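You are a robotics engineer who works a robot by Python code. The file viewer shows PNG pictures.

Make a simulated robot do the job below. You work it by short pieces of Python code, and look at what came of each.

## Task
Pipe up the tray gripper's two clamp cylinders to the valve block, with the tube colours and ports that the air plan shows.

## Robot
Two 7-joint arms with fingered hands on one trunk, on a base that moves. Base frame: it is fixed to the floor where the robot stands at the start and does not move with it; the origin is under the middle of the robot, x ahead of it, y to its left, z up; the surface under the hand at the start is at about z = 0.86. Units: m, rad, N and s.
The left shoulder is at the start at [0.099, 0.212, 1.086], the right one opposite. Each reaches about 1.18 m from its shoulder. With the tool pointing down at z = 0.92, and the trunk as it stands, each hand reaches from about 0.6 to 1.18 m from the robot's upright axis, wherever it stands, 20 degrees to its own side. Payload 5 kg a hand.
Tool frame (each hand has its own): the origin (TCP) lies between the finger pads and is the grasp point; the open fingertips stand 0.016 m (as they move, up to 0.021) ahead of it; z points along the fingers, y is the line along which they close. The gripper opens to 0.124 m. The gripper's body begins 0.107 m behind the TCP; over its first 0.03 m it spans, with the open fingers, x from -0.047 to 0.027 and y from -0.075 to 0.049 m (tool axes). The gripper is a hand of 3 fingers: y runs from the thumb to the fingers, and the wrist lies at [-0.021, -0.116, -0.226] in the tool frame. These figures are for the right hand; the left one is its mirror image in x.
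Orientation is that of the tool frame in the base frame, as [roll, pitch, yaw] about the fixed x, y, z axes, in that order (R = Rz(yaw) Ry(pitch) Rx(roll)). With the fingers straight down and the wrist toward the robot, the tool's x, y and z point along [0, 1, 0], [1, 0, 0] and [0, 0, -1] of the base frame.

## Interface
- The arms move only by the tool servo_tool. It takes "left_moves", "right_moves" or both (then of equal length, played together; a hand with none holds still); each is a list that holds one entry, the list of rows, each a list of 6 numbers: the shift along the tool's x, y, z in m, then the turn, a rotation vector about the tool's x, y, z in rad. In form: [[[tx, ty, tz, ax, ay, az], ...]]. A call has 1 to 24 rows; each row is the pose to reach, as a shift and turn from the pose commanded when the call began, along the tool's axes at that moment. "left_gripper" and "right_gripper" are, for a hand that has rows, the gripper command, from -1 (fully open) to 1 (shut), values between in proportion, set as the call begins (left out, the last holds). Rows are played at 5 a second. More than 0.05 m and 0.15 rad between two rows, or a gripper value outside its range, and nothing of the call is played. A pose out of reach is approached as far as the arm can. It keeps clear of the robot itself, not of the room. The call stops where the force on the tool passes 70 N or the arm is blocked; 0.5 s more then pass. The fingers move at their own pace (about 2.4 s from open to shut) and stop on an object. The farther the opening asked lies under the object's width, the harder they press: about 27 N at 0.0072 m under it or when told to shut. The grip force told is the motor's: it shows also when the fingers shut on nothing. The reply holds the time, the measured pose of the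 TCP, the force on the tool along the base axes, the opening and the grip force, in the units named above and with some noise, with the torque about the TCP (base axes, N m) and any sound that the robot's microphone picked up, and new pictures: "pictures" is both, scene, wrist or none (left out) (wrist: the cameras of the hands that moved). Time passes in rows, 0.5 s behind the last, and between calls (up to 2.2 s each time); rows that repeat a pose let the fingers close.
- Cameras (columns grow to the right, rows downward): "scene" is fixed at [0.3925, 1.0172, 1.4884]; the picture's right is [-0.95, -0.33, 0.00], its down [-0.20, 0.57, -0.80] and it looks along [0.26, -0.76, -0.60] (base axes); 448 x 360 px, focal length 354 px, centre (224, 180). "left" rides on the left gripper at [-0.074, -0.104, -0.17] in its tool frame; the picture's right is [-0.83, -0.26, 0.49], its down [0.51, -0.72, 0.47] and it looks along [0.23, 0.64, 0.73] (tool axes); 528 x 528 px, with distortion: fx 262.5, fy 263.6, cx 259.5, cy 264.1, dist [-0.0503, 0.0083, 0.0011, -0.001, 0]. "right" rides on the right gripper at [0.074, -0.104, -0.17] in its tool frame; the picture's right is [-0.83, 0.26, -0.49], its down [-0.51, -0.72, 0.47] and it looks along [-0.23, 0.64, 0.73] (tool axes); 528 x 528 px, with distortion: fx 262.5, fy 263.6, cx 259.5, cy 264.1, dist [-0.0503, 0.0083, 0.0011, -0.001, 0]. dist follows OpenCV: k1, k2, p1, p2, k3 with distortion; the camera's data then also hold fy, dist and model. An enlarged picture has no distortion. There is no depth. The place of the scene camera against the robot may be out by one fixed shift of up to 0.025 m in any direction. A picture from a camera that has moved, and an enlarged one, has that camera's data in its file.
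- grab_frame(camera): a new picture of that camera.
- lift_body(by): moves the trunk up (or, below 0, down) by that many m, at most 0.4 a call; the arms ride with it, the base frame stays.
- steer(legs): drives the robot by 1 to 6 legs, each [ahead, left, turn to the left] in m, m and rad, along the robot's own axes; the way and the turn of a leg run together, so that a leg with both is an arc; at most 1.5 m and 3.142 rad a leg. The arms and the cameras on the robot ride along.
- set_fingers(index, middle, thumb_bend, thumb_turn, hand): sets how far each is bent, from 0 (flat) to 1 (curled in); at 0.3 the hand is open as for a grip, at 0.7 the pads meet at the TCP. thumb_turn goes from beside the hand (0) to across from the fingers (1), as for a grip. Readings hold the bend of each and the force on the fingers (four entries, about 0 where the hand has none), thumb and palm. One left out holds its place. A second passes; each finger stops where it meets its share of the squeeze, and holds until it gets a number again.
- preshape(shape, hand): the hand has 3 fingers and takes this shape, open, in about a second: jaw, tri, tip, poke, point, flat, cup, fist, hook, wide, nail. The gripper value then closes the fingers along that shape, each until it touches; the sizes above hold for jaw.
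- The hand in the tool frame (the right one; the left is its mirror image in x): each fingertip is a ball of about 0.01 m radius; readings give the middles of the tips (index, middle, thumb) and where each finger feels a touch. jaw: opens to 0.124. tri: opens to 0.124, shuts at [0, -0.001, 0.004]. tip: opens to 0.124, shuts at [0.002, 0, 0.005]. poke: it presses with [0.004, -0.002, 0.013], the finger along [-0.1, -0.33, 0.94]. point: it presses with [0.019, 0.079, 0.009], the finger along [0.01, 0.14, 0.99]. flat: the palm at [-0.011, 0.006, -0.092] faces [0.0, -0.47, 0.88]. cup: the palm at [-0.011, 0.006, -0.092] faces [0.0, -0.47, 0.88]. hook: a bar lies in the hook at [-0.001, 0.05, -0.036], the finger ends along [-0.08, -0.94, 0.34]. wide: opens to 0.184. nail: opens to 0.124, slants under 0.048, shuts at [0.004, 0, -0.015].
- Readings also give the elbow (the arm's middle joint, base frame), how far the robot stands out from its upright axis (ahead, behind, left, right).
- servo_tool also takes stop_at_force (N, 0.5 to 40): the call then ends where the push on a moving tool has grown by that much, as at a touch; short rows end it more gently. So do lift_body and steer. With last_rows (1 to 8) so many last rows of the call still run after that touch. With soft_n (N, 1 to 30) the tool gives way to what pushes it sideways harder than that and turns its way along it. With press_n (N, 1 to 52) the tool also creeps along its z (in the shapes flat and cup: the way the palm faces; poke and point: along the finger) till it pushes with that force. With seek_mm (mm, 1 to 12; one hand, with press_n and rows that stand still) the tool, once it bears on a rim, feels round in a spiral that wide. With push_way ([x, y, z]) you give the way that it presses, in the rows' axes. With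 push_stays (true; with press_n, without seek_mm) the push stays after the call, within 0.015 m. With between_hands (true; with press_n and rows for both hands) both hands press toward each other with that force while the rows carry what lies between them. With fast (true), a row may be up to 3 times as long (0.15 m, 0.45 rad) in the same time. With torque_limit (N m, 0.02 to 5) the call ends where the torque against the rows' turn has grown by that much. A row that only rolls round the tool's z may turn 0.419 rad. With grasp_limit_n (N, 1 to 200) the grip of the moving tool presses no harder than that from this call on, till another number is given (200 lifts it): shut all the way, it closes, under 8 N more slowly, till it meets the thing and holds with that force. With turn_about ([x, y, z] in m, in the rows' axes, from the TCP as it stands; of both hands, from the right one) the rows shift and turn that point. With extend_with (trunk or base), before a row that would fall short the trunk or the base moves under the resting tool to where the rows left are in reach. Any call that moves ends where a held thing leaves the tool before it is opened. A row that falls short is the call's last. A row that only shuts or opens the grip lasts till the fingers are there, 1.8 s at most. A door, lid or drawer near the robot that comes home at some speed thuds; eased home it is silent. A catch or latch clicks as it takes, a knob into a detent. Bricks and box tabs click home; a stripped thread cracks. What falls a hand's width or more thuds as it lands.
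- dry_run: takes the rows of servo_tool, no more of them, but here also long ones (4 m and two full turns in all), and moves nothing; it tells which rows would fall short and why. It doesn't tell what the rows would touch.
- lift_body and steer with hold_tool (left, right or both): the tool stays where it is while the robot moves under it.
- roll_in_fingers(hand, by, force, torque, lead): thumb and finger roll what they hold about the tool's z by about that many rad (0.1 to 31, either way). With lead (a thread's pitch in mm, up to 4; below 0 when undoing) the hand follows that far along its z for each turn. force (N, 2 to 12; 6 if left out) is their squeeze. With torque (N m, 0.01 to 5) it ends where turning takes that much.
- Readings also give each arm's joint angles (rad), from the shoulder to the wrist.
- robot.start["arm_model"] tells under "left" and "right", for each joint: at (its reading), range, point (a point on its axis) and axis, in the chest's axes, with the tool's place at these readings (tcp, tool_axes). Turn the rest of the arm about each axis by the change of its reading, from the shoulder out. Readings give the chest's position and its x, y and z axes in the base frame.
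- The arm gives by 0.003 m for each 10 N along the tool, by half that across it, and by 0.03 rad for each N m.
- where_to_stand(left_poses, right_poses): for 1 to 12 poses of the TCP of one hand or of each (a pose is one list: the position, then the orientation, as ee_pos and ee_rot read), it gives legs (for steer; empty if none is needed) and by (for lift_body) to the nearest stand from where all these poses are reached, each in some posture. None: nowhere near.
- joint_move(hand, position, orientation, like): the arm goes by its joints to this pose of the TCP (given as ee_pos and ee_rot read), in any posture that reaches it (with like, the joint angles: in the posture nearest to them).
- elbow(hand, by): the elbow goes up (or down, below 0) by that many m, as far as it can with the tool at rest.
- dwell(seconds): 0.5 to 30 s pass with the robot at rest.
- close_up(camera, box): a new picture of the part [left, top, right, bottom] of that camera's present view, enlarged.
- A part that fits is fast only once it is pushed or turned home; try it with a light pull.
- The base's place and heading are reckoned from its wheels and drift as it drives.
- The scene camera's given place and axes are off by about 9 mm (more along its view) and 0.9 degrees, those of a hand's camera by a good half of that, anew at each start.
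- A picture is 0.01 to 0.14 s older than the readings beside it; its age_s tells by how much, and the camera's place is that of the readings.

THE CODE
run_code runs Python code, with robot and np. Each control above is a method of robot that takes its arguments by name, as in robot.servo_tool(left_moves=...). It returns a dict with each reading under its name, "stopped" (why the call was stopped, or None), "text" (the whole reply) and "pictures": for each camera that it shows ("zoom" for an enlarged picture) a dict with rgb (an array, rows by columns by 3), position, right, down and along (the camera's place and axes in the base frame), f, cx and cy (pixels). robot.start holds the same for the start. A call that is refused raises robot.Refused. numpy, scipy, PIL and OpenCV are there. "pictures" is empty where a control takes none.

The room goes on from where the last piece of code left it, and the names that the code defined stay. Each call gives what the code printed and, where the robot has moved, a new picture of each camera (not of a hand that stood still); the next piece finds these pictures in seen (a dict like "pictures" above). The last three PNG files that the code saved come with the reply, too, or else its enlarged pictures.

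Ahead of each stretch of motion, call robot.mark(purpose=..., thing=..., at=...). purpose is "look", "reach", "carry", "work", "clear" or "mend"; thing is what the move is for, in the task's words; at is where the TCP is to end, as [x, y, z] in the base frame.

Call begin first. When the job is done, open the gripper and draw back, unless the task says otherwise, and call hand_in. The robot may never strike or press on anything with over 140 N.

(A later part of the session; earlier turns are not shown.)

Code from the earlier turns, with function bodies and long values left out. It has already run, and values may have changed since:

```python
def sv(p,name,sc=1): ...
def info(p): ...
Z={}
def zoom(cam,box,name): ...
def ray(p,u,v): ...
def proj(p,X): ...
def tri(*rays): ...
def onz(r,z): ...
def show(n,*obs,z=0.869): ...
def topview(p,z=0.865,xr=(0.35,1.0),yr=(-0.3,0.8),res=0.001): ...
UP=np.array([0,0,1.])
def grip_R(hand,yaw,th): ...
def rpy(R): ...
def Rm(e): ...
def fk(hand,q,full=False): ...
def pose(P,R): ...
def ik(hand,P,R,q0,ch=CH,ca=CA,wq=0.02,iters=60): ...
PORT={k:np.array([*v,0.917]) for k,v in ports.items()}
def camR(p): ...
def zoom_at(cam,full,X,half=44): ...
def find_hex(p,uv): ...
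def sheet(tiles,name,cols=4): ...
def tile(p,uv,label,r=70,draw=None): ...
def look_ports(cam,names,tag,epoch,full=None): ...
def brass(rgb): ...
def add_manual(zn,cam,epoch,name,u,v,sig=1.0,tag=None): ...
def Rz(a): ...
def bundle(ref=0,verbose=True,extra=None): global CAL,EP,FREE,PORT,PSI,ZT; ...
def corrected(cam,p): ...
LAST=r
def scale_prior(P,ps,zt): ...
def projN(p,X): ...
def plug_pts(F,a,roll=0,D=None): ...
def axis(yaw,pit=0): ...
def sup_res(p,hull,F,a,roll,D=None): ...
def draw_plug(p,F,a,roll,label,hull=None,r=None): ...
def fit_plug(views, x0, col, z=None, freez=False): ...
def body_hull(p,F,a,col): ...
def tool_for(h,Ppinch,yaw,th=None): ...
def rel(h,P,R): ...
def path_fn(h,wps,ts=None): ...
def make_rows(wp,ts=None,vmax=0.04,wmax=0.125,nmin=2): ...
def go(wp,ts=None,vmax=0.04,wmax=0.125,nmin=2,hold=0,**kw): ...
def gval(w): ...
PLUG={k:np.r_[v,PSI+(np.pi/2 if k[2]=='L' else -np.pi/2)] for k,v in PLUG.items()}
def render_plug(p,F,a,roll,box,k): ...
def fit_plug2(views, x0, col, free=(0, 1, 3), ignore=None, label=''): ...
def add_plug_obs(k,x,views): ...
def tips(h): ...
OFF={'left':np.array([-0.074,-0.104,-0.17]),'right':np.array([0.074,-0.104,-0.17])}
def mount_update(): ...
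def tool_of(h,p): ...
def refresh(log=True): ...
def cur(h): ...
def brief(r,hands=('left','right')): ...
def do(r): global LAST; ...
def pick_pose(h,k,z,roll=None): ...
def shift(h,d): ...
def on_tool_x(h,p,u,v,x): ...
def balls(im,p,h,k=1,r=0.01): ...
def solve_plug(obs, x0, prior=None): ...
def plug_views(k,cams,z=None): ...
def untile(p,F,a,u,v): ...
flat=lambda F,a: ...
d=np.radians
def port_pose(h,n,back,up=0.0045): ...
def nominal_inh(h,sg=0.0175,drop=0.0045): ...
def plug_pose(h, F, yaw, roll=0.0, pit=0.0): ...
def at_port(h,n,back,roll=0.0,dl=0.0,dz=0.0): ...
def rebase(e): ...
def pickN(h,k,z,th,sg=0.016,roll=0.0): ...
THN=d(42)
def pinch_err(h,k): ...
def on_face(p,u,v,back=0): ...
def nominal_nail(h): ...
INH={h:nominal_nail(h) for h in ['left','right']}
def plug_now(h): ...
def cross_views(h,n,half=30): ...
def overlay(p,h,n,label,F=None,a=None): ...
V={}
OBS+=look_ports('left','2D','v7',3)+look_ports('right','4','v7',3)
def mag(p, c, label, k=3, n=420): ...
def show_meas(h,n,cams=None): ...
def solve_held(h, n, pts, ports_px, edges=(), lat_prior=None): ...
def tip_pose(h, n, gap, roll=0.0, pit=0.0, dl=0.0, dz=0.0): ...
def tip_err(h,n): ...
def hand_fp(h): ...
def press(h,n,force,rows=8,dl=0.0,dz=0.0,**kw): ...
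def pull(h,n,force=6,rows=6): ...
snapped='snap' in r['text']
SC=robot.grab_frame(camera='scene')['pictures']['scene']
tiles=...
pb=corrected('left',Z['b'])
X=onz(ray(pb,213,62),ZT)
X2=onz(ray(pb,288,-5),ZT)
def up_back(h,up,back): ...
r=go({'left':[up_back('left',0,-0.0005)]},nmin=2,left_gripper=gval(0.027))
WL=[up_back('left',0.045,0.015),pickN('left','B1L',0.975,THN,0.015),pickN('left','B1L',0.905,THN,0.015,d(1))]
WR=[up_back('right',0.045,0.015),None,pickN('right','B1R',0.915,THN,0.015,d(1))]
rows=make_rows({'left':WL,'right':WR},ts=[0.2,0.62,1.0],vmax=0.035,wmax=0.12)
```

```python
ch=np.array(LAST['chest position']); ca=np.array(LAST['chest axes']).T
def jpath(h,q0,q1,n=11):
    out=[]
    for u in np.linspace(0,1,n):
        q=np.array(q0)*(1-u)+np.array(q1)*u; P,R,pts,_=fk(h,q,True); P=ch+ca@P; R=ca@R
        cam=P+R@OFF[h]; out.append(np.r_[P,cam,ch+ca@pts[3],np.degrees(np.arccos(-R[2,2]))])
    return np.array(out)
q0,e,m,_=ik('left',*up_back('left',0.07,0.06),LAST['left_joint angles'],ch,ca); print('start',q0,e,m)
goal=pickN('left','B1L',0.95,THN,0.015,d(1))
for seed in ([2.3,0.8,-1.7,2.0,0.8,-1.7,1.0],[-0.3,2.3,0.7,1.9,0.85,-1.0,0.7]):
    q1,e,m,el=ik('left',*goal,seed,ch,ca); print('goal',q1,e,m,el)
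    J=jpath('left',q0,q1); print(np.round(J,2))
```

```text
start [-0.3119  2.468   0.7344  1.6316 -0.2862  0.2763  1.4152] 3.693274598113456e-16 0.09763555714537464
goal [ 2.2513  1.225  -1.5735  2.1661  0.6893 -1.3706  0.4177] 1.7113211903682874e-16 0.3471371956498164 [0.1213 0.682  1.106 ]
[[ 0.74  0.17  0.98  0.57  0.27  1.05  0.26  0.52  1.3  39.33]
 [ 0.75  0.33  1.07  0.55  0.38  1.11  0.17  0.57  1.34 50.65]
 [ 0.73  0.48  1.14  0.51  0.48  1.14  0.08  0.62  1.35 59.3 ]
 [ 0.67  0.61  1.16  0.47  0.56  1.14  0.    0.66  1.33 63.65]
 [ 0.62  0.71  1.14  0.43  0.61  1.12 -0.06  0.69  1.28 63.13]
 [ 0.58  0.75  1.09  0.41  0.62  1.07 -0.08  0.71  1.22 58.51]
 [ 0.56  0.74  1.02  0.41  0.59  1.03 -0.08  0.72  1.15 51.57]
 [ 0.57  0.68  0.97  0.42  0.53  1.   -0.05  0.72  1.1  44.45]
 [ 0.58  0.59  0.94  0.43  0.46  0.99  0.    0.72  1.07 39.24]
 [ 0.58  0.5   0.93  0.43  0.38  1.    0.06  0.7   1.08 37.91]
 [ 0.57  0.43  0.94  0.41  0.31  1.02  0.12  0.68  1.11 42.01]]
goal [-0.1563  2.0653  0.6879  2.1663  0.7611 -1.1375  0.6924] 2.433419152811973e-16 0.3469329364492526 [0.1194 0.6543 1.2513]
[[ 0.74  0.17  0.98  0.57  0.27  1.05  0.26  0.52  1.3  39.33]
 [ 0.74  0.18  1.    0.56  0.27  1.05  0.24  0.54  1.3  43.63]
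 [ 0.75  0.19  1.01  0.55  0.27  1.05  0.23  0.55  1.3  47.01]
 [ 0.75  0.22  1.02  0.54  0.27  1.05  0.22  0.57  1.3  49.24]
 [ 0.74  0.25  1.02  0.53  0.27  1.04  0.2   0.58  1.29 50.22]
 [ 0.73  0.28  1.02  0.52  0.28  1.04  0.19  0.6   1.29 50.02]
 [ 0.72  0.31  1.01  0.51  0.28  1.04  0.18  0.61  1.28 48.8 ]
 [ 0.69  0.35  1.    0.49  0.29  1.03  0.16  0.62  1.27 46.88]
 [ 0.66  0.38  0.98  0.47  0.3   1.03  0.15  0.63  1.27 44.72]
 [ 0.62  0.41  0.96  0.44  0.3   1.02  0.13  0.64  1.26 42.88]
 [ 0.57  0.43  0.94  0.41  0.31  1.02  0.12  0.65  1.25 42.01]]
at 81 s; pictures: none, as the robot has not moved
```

```python
WL=[up_back('left',0.04,0.015),up_back('left',0.07,0.055),up_back('left',0.07,0.055)]
rows=make_rows({'left':WL,'right':WR},ts=[0.22,0.62,1.0],vmax=0.035,wmax=0.12)
t=robot.dry_run(left_moves=rows['left_moves'])['text']; print(t)
if 'every row' in t:
    robot.mark(purpose='clear',thing='black tube 4 to D',at=[float(v) for v in WL[-1][0]])
    r=go({'left':WL,'right':WR},ts=[0.22,0.62,1.0],vmax=0.035,wmax=0.12,left_gripper=gval(0.026),right_gripper=gval(0.026))
    ch=np.array(LAST['chest position']); ca=np.array(LAST['chest axes']).T
    goal=pickN('left','B1L',0.915,THN,0.015,d(1))
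    q1,e,m,el=ik('left',*goal,[-0.3,2.3,0.7,1.9,0.85,-1.0,0.7],ch,ca); print(q1,e,m); print(np.round(jpath('left',LAST['left_joint angles'],q1),2))
```

```text
every row is in reach
left fingertips at the last pose, as now bent (base frame): [[0.733, 0.145, 0.991], [0.718, 0.178, 1.032], [0.731, 0.194, 0.988]]
t 86.6 stopped None
  left [0.7425 0.1677 0.9795] F [-0.3, 0.0, 0.9] T [0.0, -0.03, -0.01] w 0.0256 gf 0.0 ff [0.1, 0.0, 0.1, 0.1, 0.1, 0.1] q [-0.26  2.53  0.63  1.61  0.06  0.28  1.12]
  right [ 0.6206 -0.1475  0.9059] F [0.2, 0.0, 0.1] T [-0.02, 0.0, 0.01] w 0.026 gf 0.1 ff [0.0, 0.1, 0.0, 0.0, 0.0, 0.0] q [ 2.38  0.71 -1.81  2.02  0.71 -1.57  0.81]
  err left [ 0.4  1.1 -1.1] [2.  1.2 0.4] rows 24
  err right [ 0.5 -1.4 -0.6] [1.5 0.7 0.8] rows 24
[-0.2104  2.0676  0.6755  2.1653  0.6924 -1.1249  0.7432] 2.4551326800884637e-16 0.3479521309448703
[[ 0.74  0.17  0.98  0.57  0.27  1.05  0.26  0.5   1.33 39.36]
 [ 0.75  0.18  0.98  0.56  0.27  1.04  0.25  0.52  1.32 42.25]
 [ 0.75  0.21  0.98  0.55  0.27  1.03  0.23  0.54  1.31 44.31]
 [ 0.75  0.23  0.98  0.54  0.28  1.03  0.22  0.55  1.31 45.54]
 [ 0.74  0.26  0.98  0.53  0.28  1.02  0.21  0.57  1.3  45.98]
 [ 0.72  0.29  0.97  0.52  0.29  1.01  0.2   0.59  1.29 45.73]
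 [ 0.71  0.32  0.96  0.5   0.29  1.01  0.18  0.6   1.28 44.96]
 [ 0.68  0.35  0.95  0.48  0.3   1.    0.17  0.61  1.27 43.9 ]
 [ 0.65  0.38  0.93  0.46  0.3   0.99  0.16  0.63  1.26 42.84]
 [ 0.61  0.41  0.92  0.44  0.31  0.99  0.14  0.64  1.25 42.09]
 [ 0.57  0.43  0.91  0.41  0.31  0.98  0.13  0.65  1.24 42.01]]
at 87 s; pictures: scene, right, left
```

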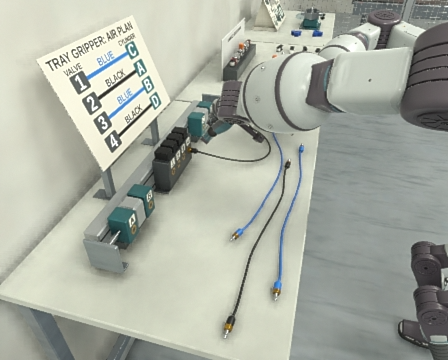

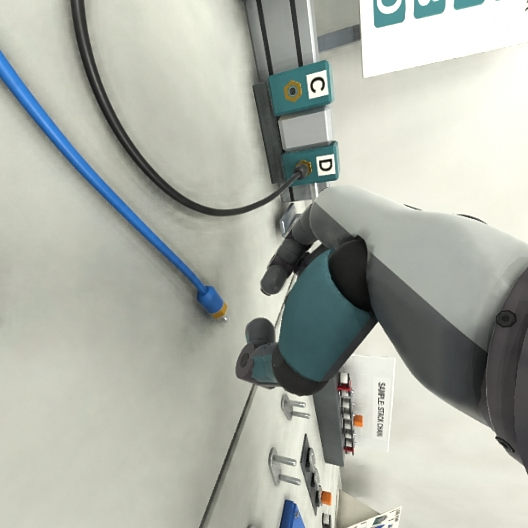

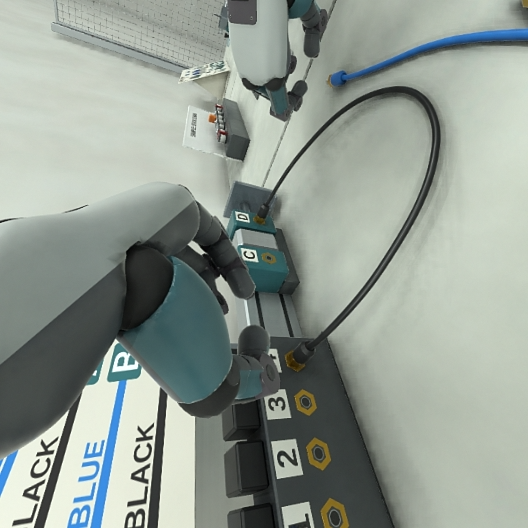

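```python
OBS+=look_ports('left','23C','v8',3)+look_ports('right','C','v8',3)
vR=plug_views('B1R',['right','left'])
p=zoom('left',[260,310,348,398],'b')
robot.mark(purpose='reach',thing='blue tube (for 3 to B)',at=[float(v) for v in pickN('left','B1L',0.872,THN,0.015)[0]])
r=do(robot.joint_move(hand='left',position=[float(v) for v in goal[0]],orientation=[float(v) for v in rpy(goal[1])],like=[float(v) for v in q1]))
OBS+=look_ports('left','AB','v9',3)
bundle(ref=3,verbose=False); print(PORT['3'],PORT['B'],np.degrees(PSI),ZT)
tiles=[]
x,c,t=fit_plug2(vR,[*PLUG['B1R'],0,ZT,0],'B',free=(0,1,2,3)); print('B1R',x,np.degrees(x[2])); tiles+=t; PLUG['B1R']=x[:3].copy()
vs=plug_views('B1L',['left','scene'])
x,c,t=fit_plug2(vs,[*PLUG['B1L'],0,ZT,0],'B',free=(0,1,2,3)); print('B1L',x,np.degrees(x[2])); tiles+=t; PLUG['B1L']=x[:3].copy()
sheet(tiles,'fit.png',4)
```

```text
t 89.5 stopped None
  left [0.5687 0.4314 0.9056] F [0.6, 0.0, -0.1] T [-0.02, -0.01, 0.02] w 0.0256 gf 0.1 ff [0.0, 0.0, 0.0, 0.1, 0.1, 0.1] q [-0.18  2.08  0.64  2.17  0.69 -1.11  0.77]
  right [ 0.6206 -0.1478  0.9059] F [-0.7, 0.6, -0.7] T [0.03, 0.04, 0.02] w 0.026 gf 0.1 ff [0.1, 0.0, 0.0, 0.0, 0.0, 0.1] q [ 2.38  0.71 -1.81  2.02  0.71 -1.57  0.81]
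[0.8021 0.2145 0.9141] [0.7869 0.4439 0.9141] 3.728249454734704 0.8672200299959365
B1R [ 0.6161 -0.1425 -1.1735  1.0695  0.8672  0.    ] -67.2337999808654
B1L [0.5691 0.4353 1.193  0.9609 0.8672 0.    ] 68.35403207191541
at 90 s; pictures: scene, left, b.png, ports_left.png, fit.png
```

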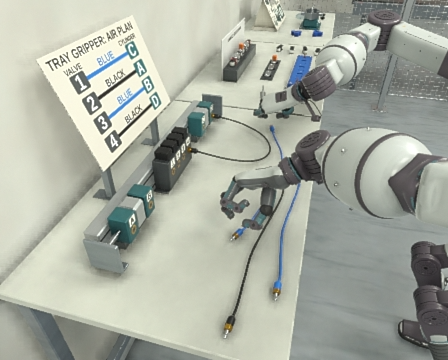

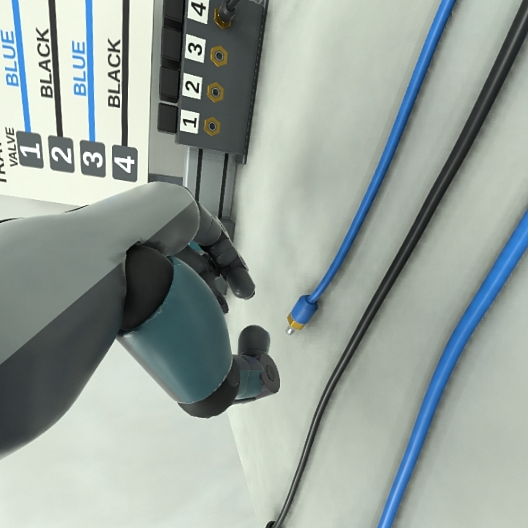

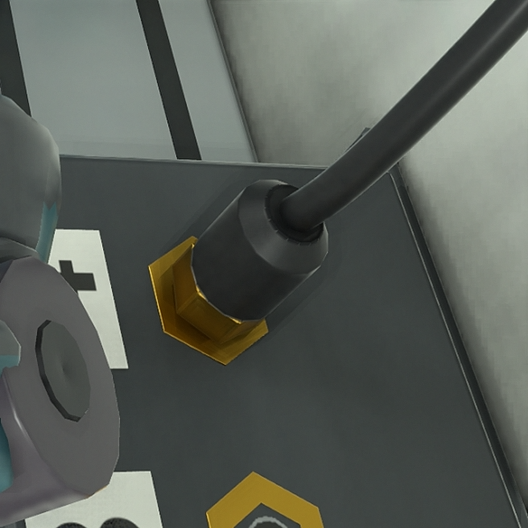

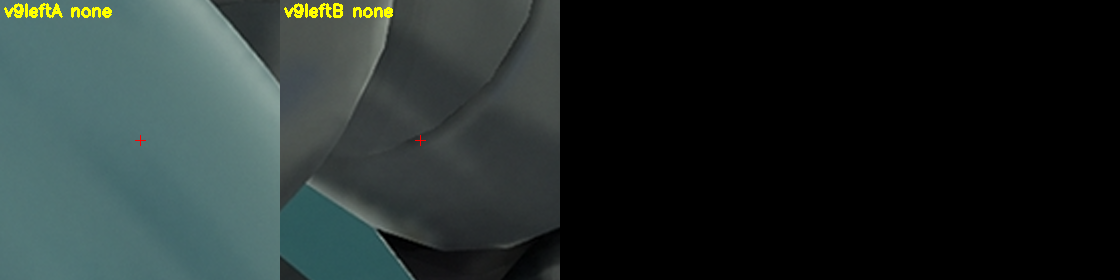

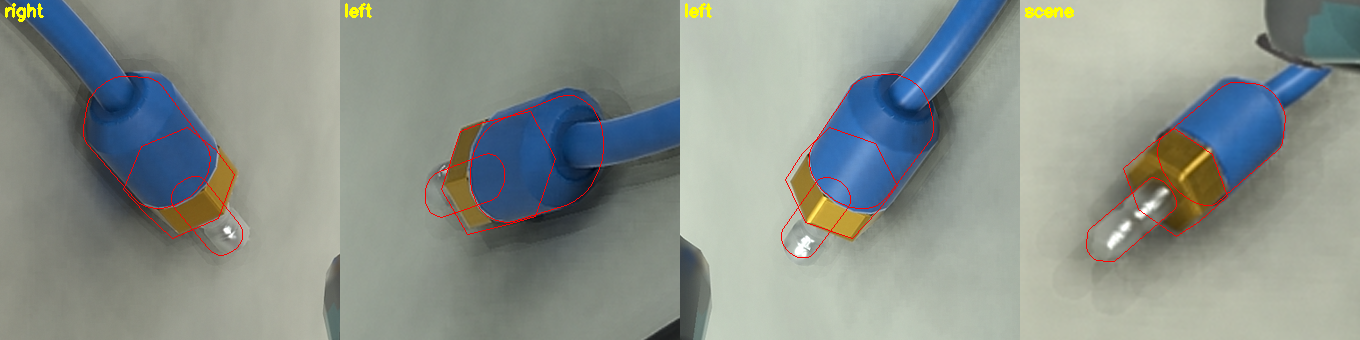

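```python
def descend(kl,kr,zl=0.870,zr=0.870,roll=1):
    robot.mark(purpose='reach',thing=THING,at=[float(v) for v in pickN('left',kl,0.872,THN,0.015)[0]])
    r=go({'left':[pickN('left',kl,0.888,THN,0.015,d(roll)),pickN('left',kl,zl,THN,0.015,d(roll))],'right':[pickN('right',kr,0.888,THN,0.015,d(roll)),pickN('right',kr,zr,THN,0.015,d(roll))]},ts=[0.55,1.0],vmax=0.0055,stop_at_force=3.5)
    pinch_err('left',kl); pinch_err('right',kr); return r
THING='blue tube (for 3 to B)'
r=descend('B1L','B1R')
```

```text
t 92.8 stopped stopped in row 12 (right hand): the force on the tool changed by as much as was asked; the commanded pose now lies on the row's line, as far along as the tool got
  left [0.5695 0.4315 0.8643] F [-0.2, -0.4, -0.8] T [0.02, -0.03, -0.01] w 0.0257 gf 0.0 ff [0.0, 0.1, 0.1, 0.0, 0.0, 0.0] q [-0.27  2.08  0.63  2.16  0.6  -1.09  0.82]
  right [ 0.6162 -0.1394  0.8631] F [-0.4, -0.1, 1.1] T [-0.01, -0.01, -0.03] w 0.027 gf 0.0 ff [0.7, 0.0, 0.0, 0.0, 0.1, 0.0] q [ 2.35  0.72 -1.86  2.04  0.64 -1.49  0.82]
  err left [ 0.4 -0.7  2.9] [-0.5 -2.   5. ] rows 12
  err right [0.2 0.  1.6] [-2.4  1.2 -1.6] rows 12
  pinch left s [-15.5 -16.7] lat [-24.5  22.6] up [5.8 7.2]
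  pinch right s [-16.3 -16.7] lat [ 23.7 -23.4] up [4.  5.3]
at 93 s; pictures: scene, right, left
```

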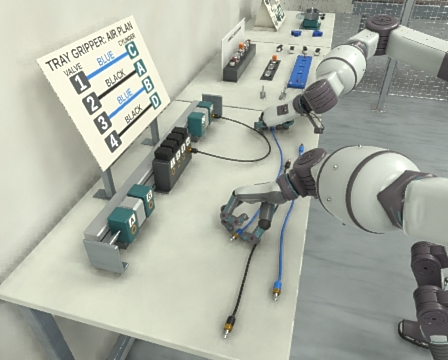

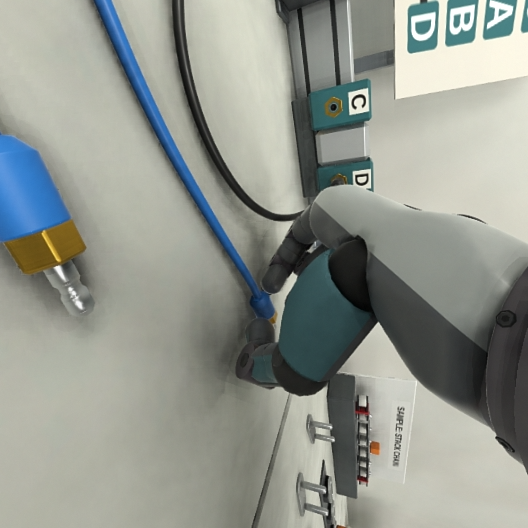

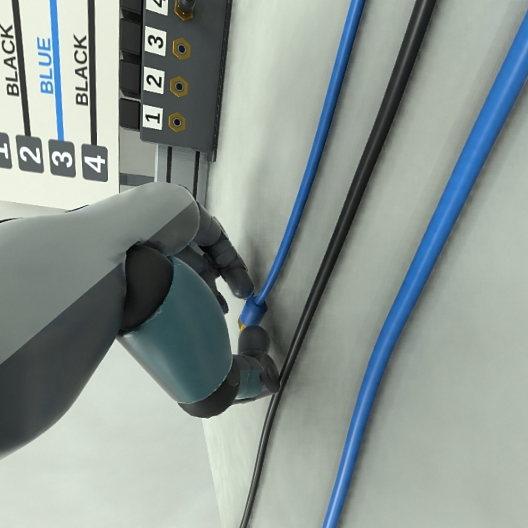

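```python
def settle_close(kl,kr):
    dz={}
    for h,k in [('left',kl),('right',kr)]:
        up=tips(h)[[0,2],2]-ZT; dz[h]=-max(0.0,up.mean()-0.0039)
    print('dz',dz)
    if min(dz.values())<-0.0012:
        go({h:[shift(h,[0,0,dz[h]])] for h in dz}); pinch_err('left',kl); pinch_err('right',kr); dz={h:0 for h in dz}
    r=go({h:[shift(h,[0,0,dz[h]-0.0003])] for h in dz},hold=2,left_gripper=1.0,right_gripper=1.0,grasp_limit_n=12)
    pinch_err('left',kl); pinch_err('right',kr); return r
def lift_check(kl,kr,at):
    robot.mark(purpose='carry',thing=THING,at=[float(v) for v in at])
    r=go({h:[shift(h,UP*0.024-axis(PLUG[k][2])*0.003)] for h,k in [('left',kl),('right',kr)]},vmax=0.008)
    print(r['left_fingertips'],r['right_fingertips'])
    a=robot.close_up(camera='left',box=[215,265,303,353])['pictures']['zoom']; b=robot.close_up(camera='right',box=[215,265,303,353])['pictures']['zoom']
    sheet([np.asarray(a['rgb']).astype(np.uint8),np.asarray(b['rgb']).astype(np.uint8)],'hold.png',2); return r
r=settle_close('B1L','B1R')
r=lift_check('B1L','B1R',tip_pose('left','B',0.016)[0])
```

```text
dz {'left': np.float64(-0.0025709698262235273), 'right': np.float64(-0.0007634157823337021)}
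t 93.3 stopped None
  left [0.5694 0.4327 0.8632] F [1.6, 0.9, 7.0] T [-0.12, -0.08, 0.04] w 0.0261 gf 0.0 ff [6.3, 0.0, 0.1, 0.0, 0.4, 0.0] q [-0.27  2.08  0.63  2.16  0.59 -1.09  0.83]
  right [ 0.6156 -0.1377  0.8627] F [0.6, 0.3, 2.2] T [0.02, -0.01, 0.03] w 0.0262 gf 0.1 ff [2.2, 0.0, 0.1, 0.0, 0.0, 0.0] q [ 2.35  0.71 -1.86  2.04  0.64 -1.5   0.82]
  err left [-0.1  1.1  1.4] [-1.2 -3.6 -0.4] rows 2
  err right [-0.7  1.7  0.4] [ 2.3 -0.5 -1. ] rows 2
  pinch left s [-14.4 -15.7] lat [-24.   23.1] up [4.7 5.9]
  pinch right s [-16.7 -18.5] lat [ 24.2 -23.3] up [3.4 4.9]
t 95.2 stopped None
  left [0.5692 0.4318 0.8622] F [1.7, 0.3, 5.1] T [-0.1, 0.03, 0.01] w 0.012 gf 12.2 ff [14.5, 0.0, 0.0, 0.1, 9.0, 0.0] q [-0.27  2.08  0.63  2.16  0.59 -1.09  0.83]
  right [ 0.6162 -0.1387  0.8642] F [0.9, 0.6, 3.5] T [0.05, 0.0, -0.01] w 0.0115 gf 11.7 ff [12.0, 0.0, 0.1, 0.0, 9.8, 0.0] q [ 2.35  0.72 -1.86  2.04  0.64 -1.5   0.82]
  err left [-0.3 -0.9 -0.6] [-0.3 -0.1  0.6] rows 4
  err right [ 0.7 -1.   1.8] [ 0.9 -2.1  0.1] rows 4
  pinch left s [-16.7 -17.2] lat [-16.4  15.9] up [2.9 4.8]
  pinch right s [-17.4 -16.9] lat [ 15.9 -16.9] up [4.4 7. ]
t 96.5 stopped None
  left [0.568  0.428  0.8829] F [-0.5, 0.2, 0.3] T [0.0, 0.03, 0.02] w 0.0107 gf 6.0 ff [3.6, 0.0, 0.1, 0.0, 3.5, 0.0] q [-0.22  2.08  0.64  2.17  0.64 -1.1   0.79]
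  right [ 0.6151 -0.1364  0.8857] F [-0.7, 0.7, -0.8] T [-0.01, 0.0, -0.02] w 0.0099 gf 4.9 ff [4.8, 0.0, 0.0, 0.0, 4.7, 0.1] q [ 2.37  0.72 -1.83  2.05  0.67 -1.52  0.79]
  err left [-0.  -1.  -3.3] [ 1.   4.7 -1.8] rows 4
  err right [ 0.1 -0.4 -2.5] [-1.2  4.5 -0.5] rows 4
[[-0.0067, 0.0147, -0.0144], [0.0125, -0.0031, -0.0702], [-0.003, -0.0182, -0.0167]] [[0.0064, 0.0141, -0.0142], [-0.0126, -0.0027, -0.0692], [0.003, -0.0184, -0.0167]]
at 97 s; pictures: scene, right, left, hold.png
```

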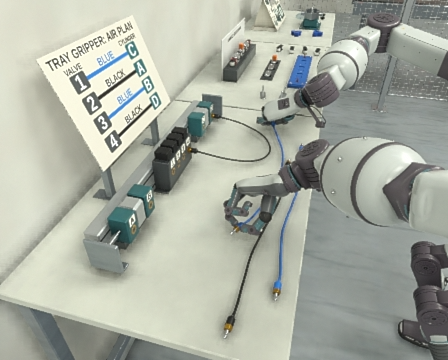

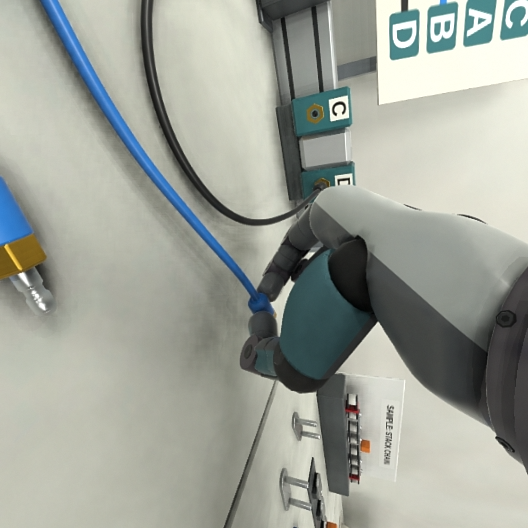

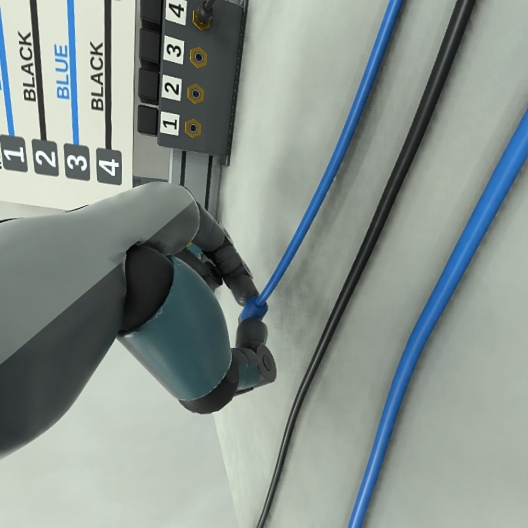

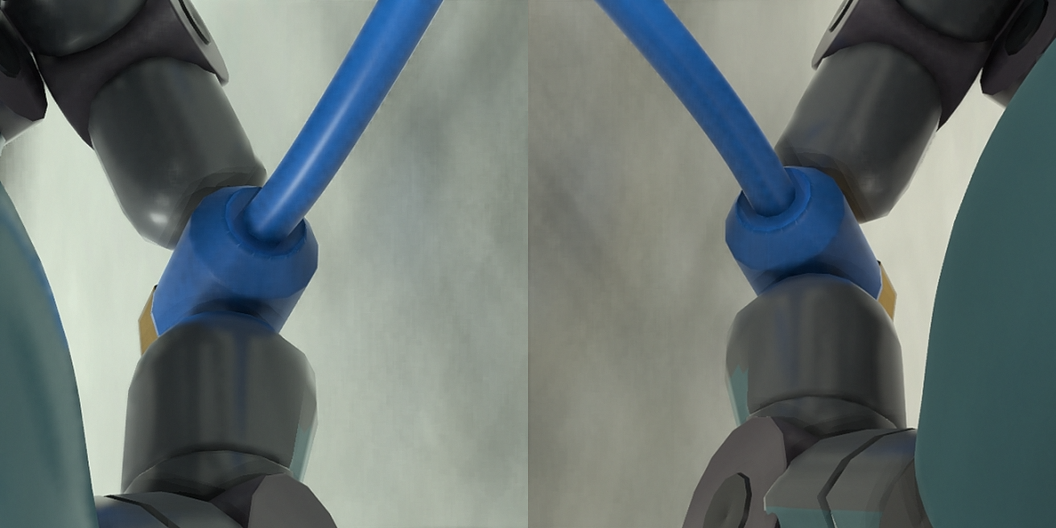

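```python
def clearance(h,n,nb,roll,gap,opening=0.0):
    P,R=tip_pose(h,n,gap,roll,d(0.5)); m=1 if h=='right' else -1; out={}
    links={'thumb':((0.003,-0.0165-opening,-0.0165),(0.004,-0.044-opening,-0.031),0.012),'thumb2':((0.004,-0.044-opening,-0.031),(0.004,-0.04,-0.07),0.012),'idx':((0.006,0.0145+opening,-0.014),(0.005,0.035+opening,-0.018),0.0105),'idx2':((0.005,0.035+opening,-0.018),(0.007,0.053+opening/2,-0.043),0.0105)}
    ss=np.linspace(0,0.09,46); Q=PORT[nb]-np.outer(ss,axis(PSI)); rr=np.where(ss<0.009,0.0087,np.where(ss<0.029,0.0075,0.003))
    for k,(a_,b_,r_) in links.items():
        pts=np.array([P+R@(np.array([m,1,1])*(np.array(a_)*(1-u)+np.array(b_)*u)) for u in np.linspace(0,1,12)])
        out[k]=round(1000*(np.linalg.norm(pts[:,None]-Q[None],axis=2)-rr[None]-r_).min(),1)
    for k,c_,r_,hl in [('thhub',(0.004,-0.044-opening,-0.031),0.011,0.012),('idxhub',(0.005,0.035+opening,-0.018),0.0095,0.0105)]:
        t=np.linspace(0,2*np.pi,24); pts=np.array([P+R@(np.array([m,1,1])*(np.array(c_)+[x_,r_*np.cos(w),r_*np.sin(w)])) for x_ in (-hl,0,hl) for w in t])
        out[k]=round(1000*(np.linalg.norm(pts[:,None]-Q[None],axis=2)-rr[None]).min(),1)
    return {k:float(v) for k,v in out.items() if v<15}
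for ro in (-10,-15,-20,-25): print('R3',ro,clearance('right','3','4',d(ro),-0.019),clearance('right','3','4',d(ro),-0.019,0.006))
for ro in (15,20,25,30): print('L1',ro,clearance('left','1','2',d(ro),-0.019),clearance('left','1','2',d(ro),-0.019,0.006))
RO=d(-21)
WL=[plug_pose('left',(0.585,0.44,0.96),d(62)),plug_pose('left',(0.67,0.465,0.985),d(32)),plug_pose('left',(0.735,0.447,0.95),d(8)),tip_pose('left','B',0.012,0,d(1.5))]
WR=[plug_pose('right',(0.625,-0.10,0.96),d(-62)),plug_pose('right',(0.69,0.07,0.99),d(-28),RO*0.4),plug_pose('right',(0.748,0.20,0.96),d(0),RO*0.95),tip_pose('right','3',0.012,RO,d(1.5))]
TS=[0.22,0.58,0.86,1.0]
rows=make_rows({'left':WL,'right':WR},ts=TS,vmax=0.035,wmax=0.12)
for h,n,ro in [('left','B',0),('right','3',RO)]:
    rr=rows[h+'_moves'][0]; print(len(rr)); rr=rr[-22:]+[rel(h,*tip_pose(h,n,g_,ro)) for g_ in (-0.018,-0.03)]
    print(robot.dry_run(**{h+'_moves':[rr]})['text'])
```

```text
R3 -10 {'thumb': 2.9, 'thumb2': 5.6, 'thhub': 1.9} {'thumb': 0.7, 'thumb2': 6.8, 'thhub': 3.2}
R3 -15 {'thumb': 5.8, 'thumb2': 9.0, 'thhub': 5.2} {'thumb': 3.6, 'thumb2': 10.3, 'thhub': 6.6}
R3 -20 {'thumb': 8.6, 'thumb2': 12.5, 'thhub': 8.6} {'thumb': 6.4, 'thumb2': 13.7, 'thhub': 10.0}
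R3 -25 {'thumb': 11.1, 'thhub': 11.9} {'thumb': 8.9, 'thhub': 13.5}
L1 15 {'idx': -1.0, 'idx2': -1.0, 'idxhub': -4.5} {'idx': -2.1, 'idx2': -0.7, 'idxhub': -4.1}
L1 20 {'idx': 2.1, 'idx2': 2.2, 'idxhub': -1.1} {'idx': 1.0, 'idx2': 2.7, 'idxhub': -0.7}
L1 25 {'idx': 5.0, 'idx2': 5.4, 'idxhub': 2.0} {'idx': 3.9, 'idx2': 6.2, 'idxhub': 2.8}
L1 30 {'idx': 7.8, 'idx2': 8.6, 'idxhub': 5.1} {'idx': 6.7, 'idx2': 9.6, 'idxhub': 6.2}
24
every row is in reach
left fingertips at the last pose, as now bent (base frame): [[0.782, 0.429, 0.917], [0.762, 0.445, 0.973], [0.781, 0.461, 0.921]]
24
every row is in reach
right fingertips at the last pose, as now bent (base frame): [[0.793, 0.232, 0.912], [0.773, 0.235, 0.97], [0.795, 0.203, 0.927]]
at 97 s; pictures: scene
```

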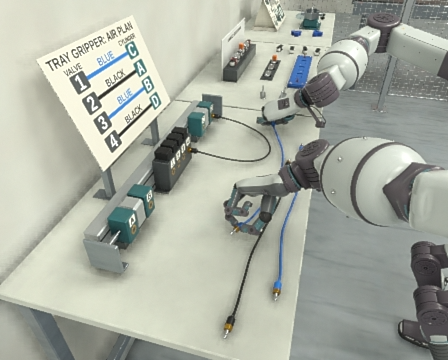

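```python
RO=d(-15)
WR=[plug_pose('right',(0.625,-0.10,0.96),d(-62)),plug_pose('right',(0.69,0.07,0.99),d(-28),RO*0.4),plug_pose('right',(0.748,0.205,0.96),d(0),RO*0.95),tip_pose('right','3',0.012,RO,d(1.5))]
robot.mark(purpose='carry',thing=THING,at=[float(v) for v in WR[-1][0]])
r=go({'left':WL,'right':WR},ts=TS,vmax=0.035,wmax=0.12,grasp_limit_n=22)
tip_err('left','B'); tip_err('right','3')
show_meas('left','B'); show_meas('right','3')
sheet([overlay(p,h,n,h+' plug, '+c+' cam') for h,n in [('left','B'),('right','3')] for c,p in V[h].items()],'x.png',3)
```

```text
t 101.6 stopped None
  left [0.7537 0.4421 0.9078] F [-0.4, -0.3, -0.7] T [0.04, 0.0, -0.02] w 0.0088 gf 9.9 ff [9.2, 0.0, 0.0, 0.0, 9.2, 0.1] q [-0.64  2.11  1.11  1.36  2.43 -0.7  -1.83]
  right [0.7632 0.2152 0.9098] F [0.4, -0.4, 0.3] T [0.02, 0.0, -0.01] w 0.0075 gf 10.2 ff [9.2, 0.1, 0.0, 0.0, 8.9, 0.0] q [ 2.29  0.18 -1.66  1.26  1.38 -0.86 -0.73]
  err left [ 1.5  2.1 -1.4] [3.5 7.5 3.4] rows 23
  err right [-3.6  2.   0.4] [-1.9  0.6  6.1] rows 23
  tip left B along -10.4 lat 2.1 up -1.6 yaw 0.2 pitch 1.1 fingers [-0.0067, 0.0147, -0.0144] [-0.0037, -0.018, -0.0161]
  tip right 3 along -15.5 lat 2.4 up 0.4 yaw 0.4 pitch 1.5 fingers [0.0044, 0.0133, -0.0141] [0.0031, -0.0187, -0.0156]
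at 102 s; pictures: scene, right, left, m_left.png, m_right.png, x.png
```

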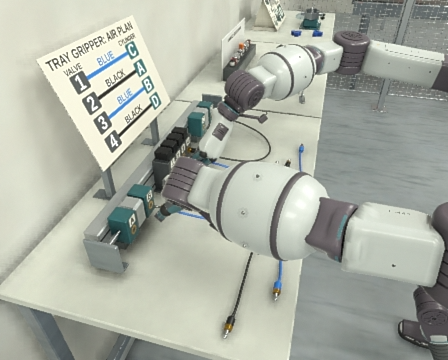

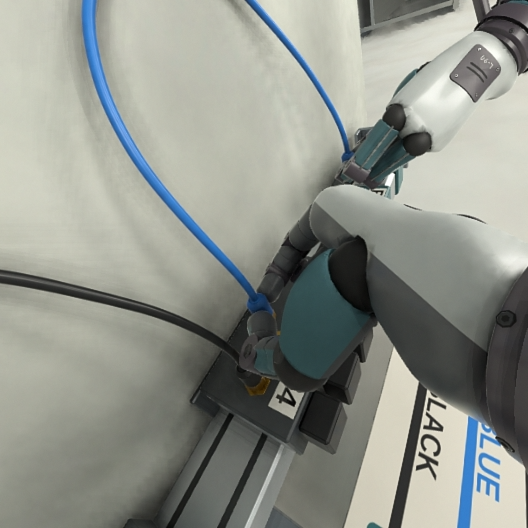

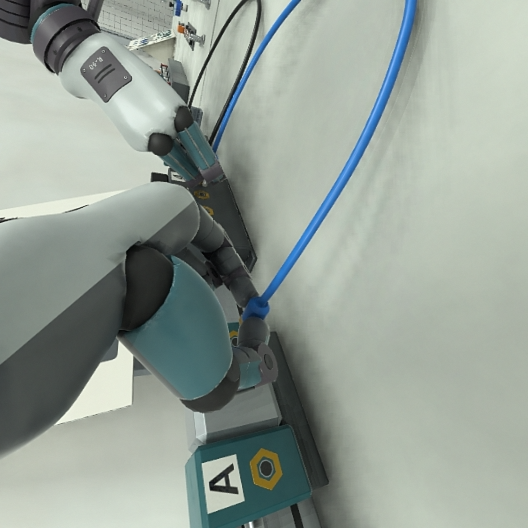

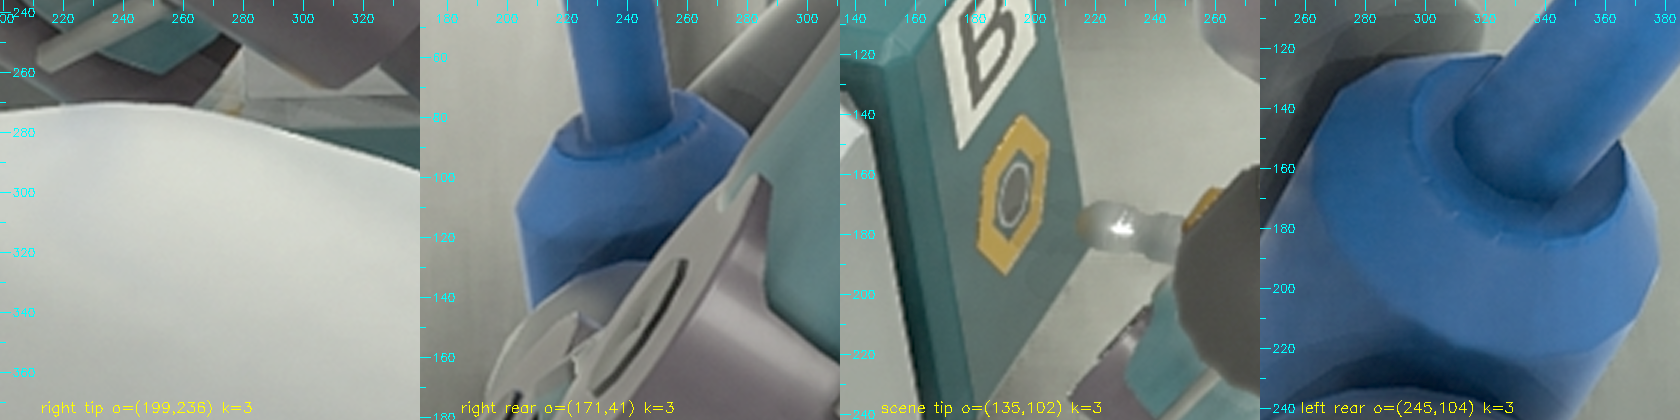

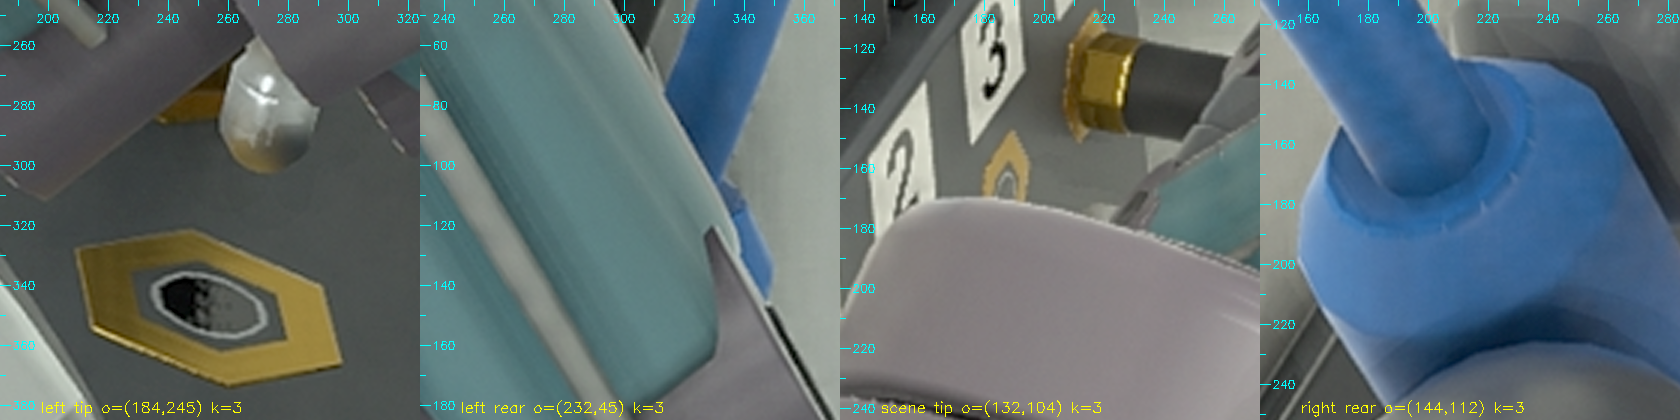

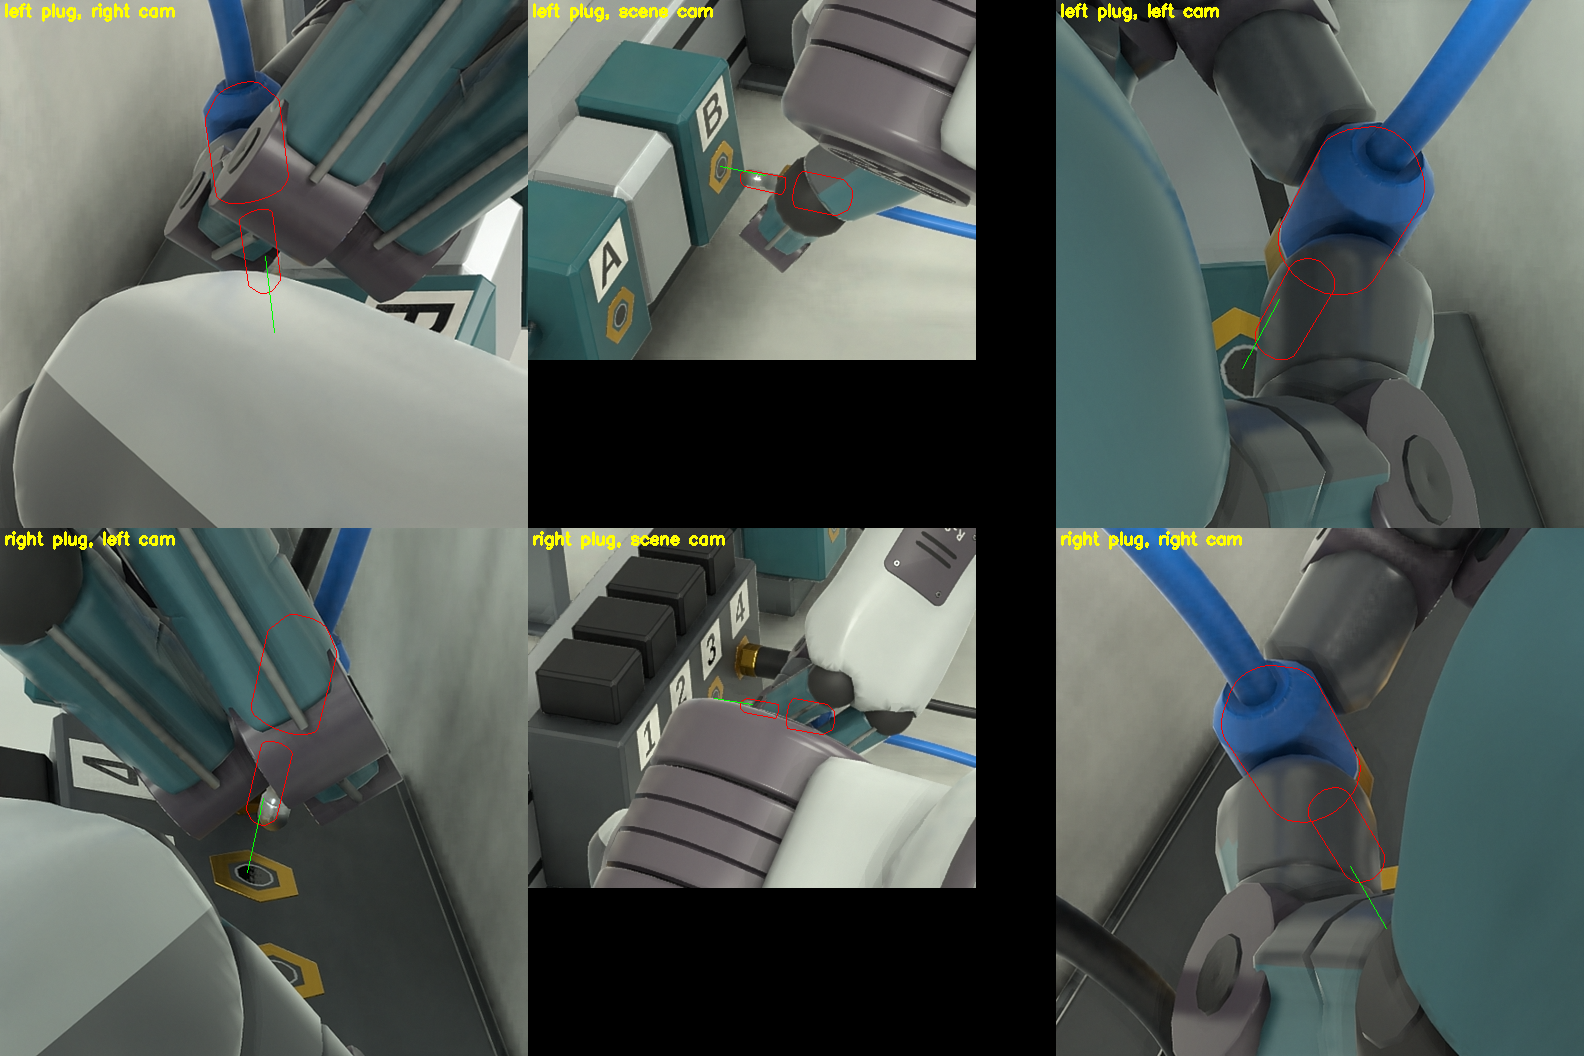

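```python
iL=solve_held('left','B',[('right',-0.029,240.7,85),('scene',0.018,215.7,176),('left',-0.029,331.7,154)],{'scene':(193,167)},edges=[('left',377.7,195.7),('left',355,240.7),('left',261.7,149),('left',245,180.7)])
iR=solve_held('right','3',[('left',0.018,272,298.3),('right',-0.029,200.7,160.7)],{'left':(253.7,346.7)},edges=[('right',265.7,157),('right',284,193),('right',157.3,200.3),('right',185.7,245.3)],lat_prior=lambda F,a:[((cur('right')[1].T@(F-a*0.018-cur('right')[0]))[1]+0.002)*1000])
print(INH)
```

```text
shift scene [0.5 0.6]
left tip rel port: along -11.9 lat 3.5 up 0.7 mm; yaw err 0.6 pitch 3.8 [-0.13 -0.19 -0.06  0.05 -0.04  0.23 -0.08  0.06  0.07  0.01  0.1   0.24
  1.13  0.66  0.44]
 in hand [ 0.0062 -0.003  -0.0024] [ 0.8171 -0.0188  0.5762] tips s [np.float64(-17.8), np.float64(-15.7)]
 shift left [6.3 2.5]
right tip rel port: along -16.0 lat 4.2 up -0.8 mm; yaw err 2.7 pitch 0.4 [ 0.03 -0.21 -0.02  0.35 -0.03  0.05 -0.04  0.08 -0.04  0.66  0.23  0.29
  0.76  0.2 ]
 in hand [-0.0057 -0.0007  0.0005] [-0.784   0.0635  0.6176] tips s [np.float64(-16.1), np.float64(-18.0)]
{'left': (array([ 0.0065, -0.0017, -0.0004]), array([ 0.7886, -0.0119,  0.6147])), 'right': (array([-0.0065, -0.0019,  0.0004]), array([-0.7898,  0.0183,  0.6131]))}
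at 102 s; pictures: x_left.png, x_right.png
```

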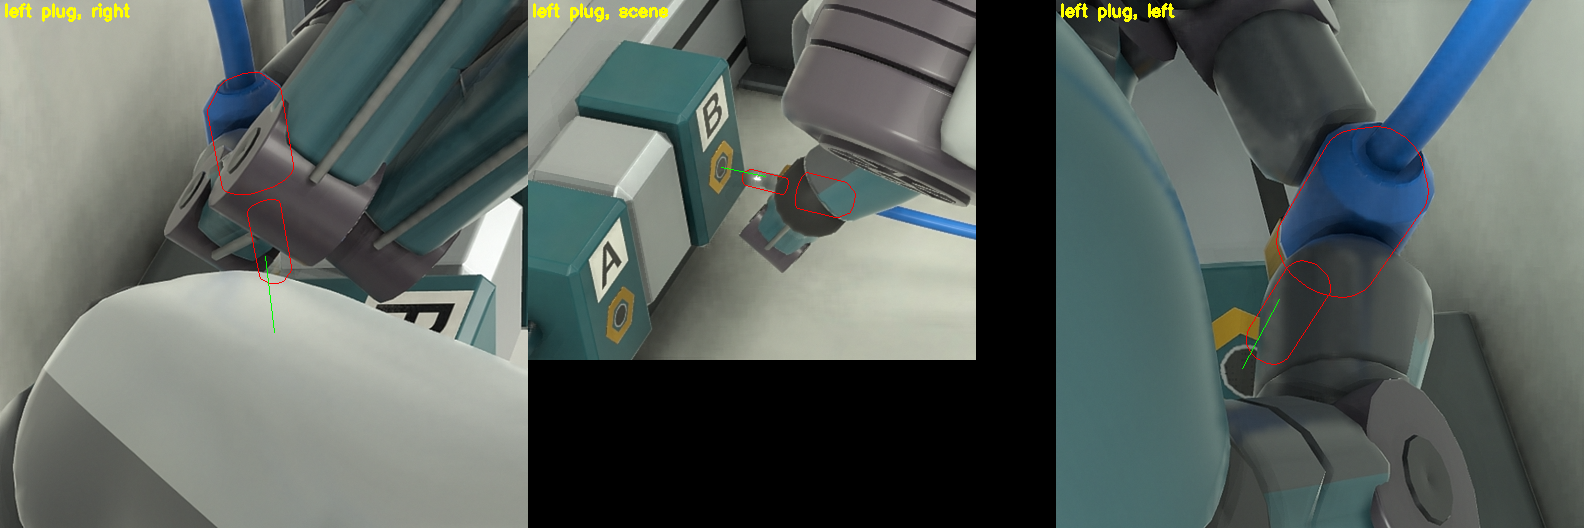

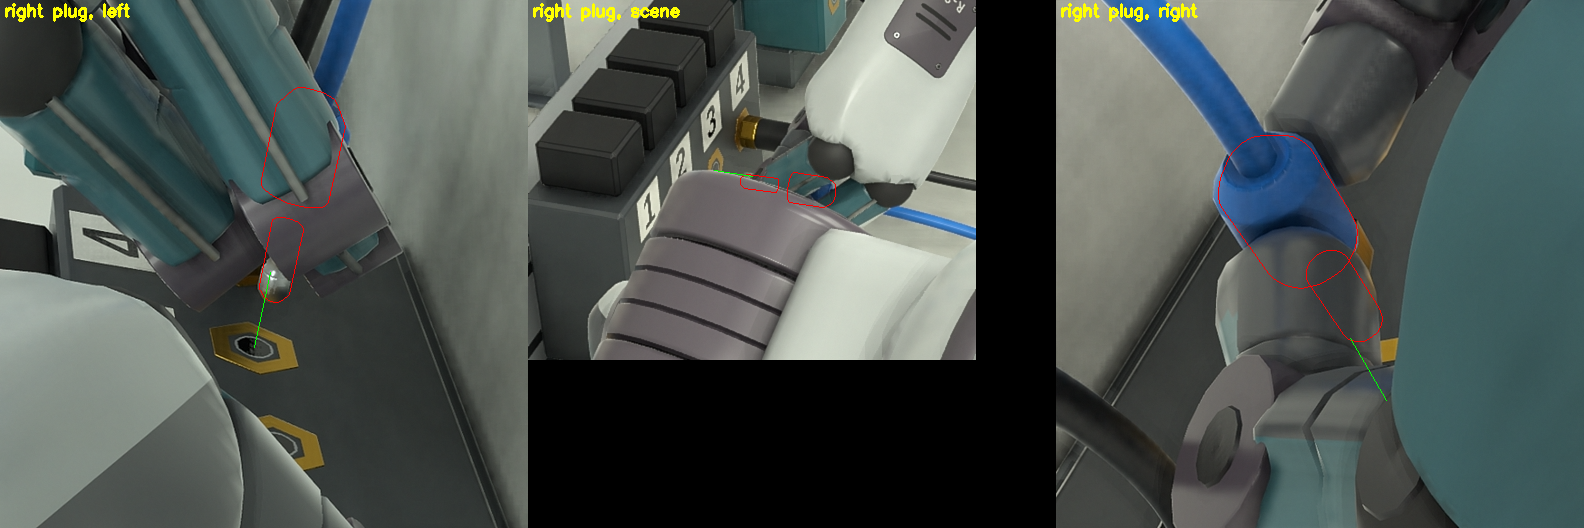

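```python
INH0={h:(INH[h][0].copy(),INH[h][1].copy()) for h in INH}
def blend(a,b,w):
    v=a[1]*(1-w)+b[1]*w; return a[0]*(1-w)+b[0]*w,v/np.linalg.norm(v)
INH['left']=blend(INH0['left'],iL,0.25); INH['right']=blend(INH0['right'],iR,0.7)
robot.mark(purpose='work',thing='blue tube plugs into ports 3 and B',at=[float(v) for v in tip_pose('right','3',-0.018,RO)[0]])
r=go({'left':[tip_pose('left','B',0.003,0,d(1.3))],'right':[tip_pose('right','3',0.003,RO,d(1.0))]},vmax=0.005,hold=1)
tip_err('left','B'); tip_err('right','3')
def show_both(nl,nr):
    for h,n in [('left',nl),('right',nr)]: V[h]=cross_views(h,n)
    sheet([overlay(p,h,n,h+' plug, '+c+' cam') for h,n in [('left',nl),('right',nr)] for c,p in V[h].items()],'x.png',3)
show_both('B','3')
```

```text
t 102.9 stopped None
  left [0.7604 0.4388 0.9106] F [-1.1, -0.4, -0.7] T [0.0, -0.02, -0.02] w 0.0088 gf 9.9 ff [9.1, 0.0, 0.1, 0.0, 9.2, 0.1] q [-0.65  2.13  1.13  1.33  2.45 -0.73 -1.84]
  right [0.7775 0.2113 0.9103] F [-0.4, -0.2, 0.0] T [0.04, 0.02, -0.01] w 0.0075 gf 10.0 ff [9.2, 0.0, 0.0, 0.0, 9.0, 0.0] q [ 2.28  0.16 -1.66  1.23  1.36 -0.86 -0.72]
  err left [-1.1 -1.4  1.6] [-0.5 -1.1 -5.5] rows 5
  err right [ 1.3 -1.9  0.1] [ 2.  -2.4 -0.6] rows 5
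  tip left B along -4.2 lat -1.4 up 1.6 yaw -0.3 pitch 1.4 fingers [-0.0067, 0.0147, -0.0144] [-0.0037, -0.018, -0.0161]
  tip right 3 along -1.8 lat -2.0 up 0.1 yaw -0.0 pitch 1.1 fingers [0.0044, 0.0133, -0.0141] [0.0031, -0.0187, -0.0156]
at 103 s; pictures: scene, right, left, x.png
```

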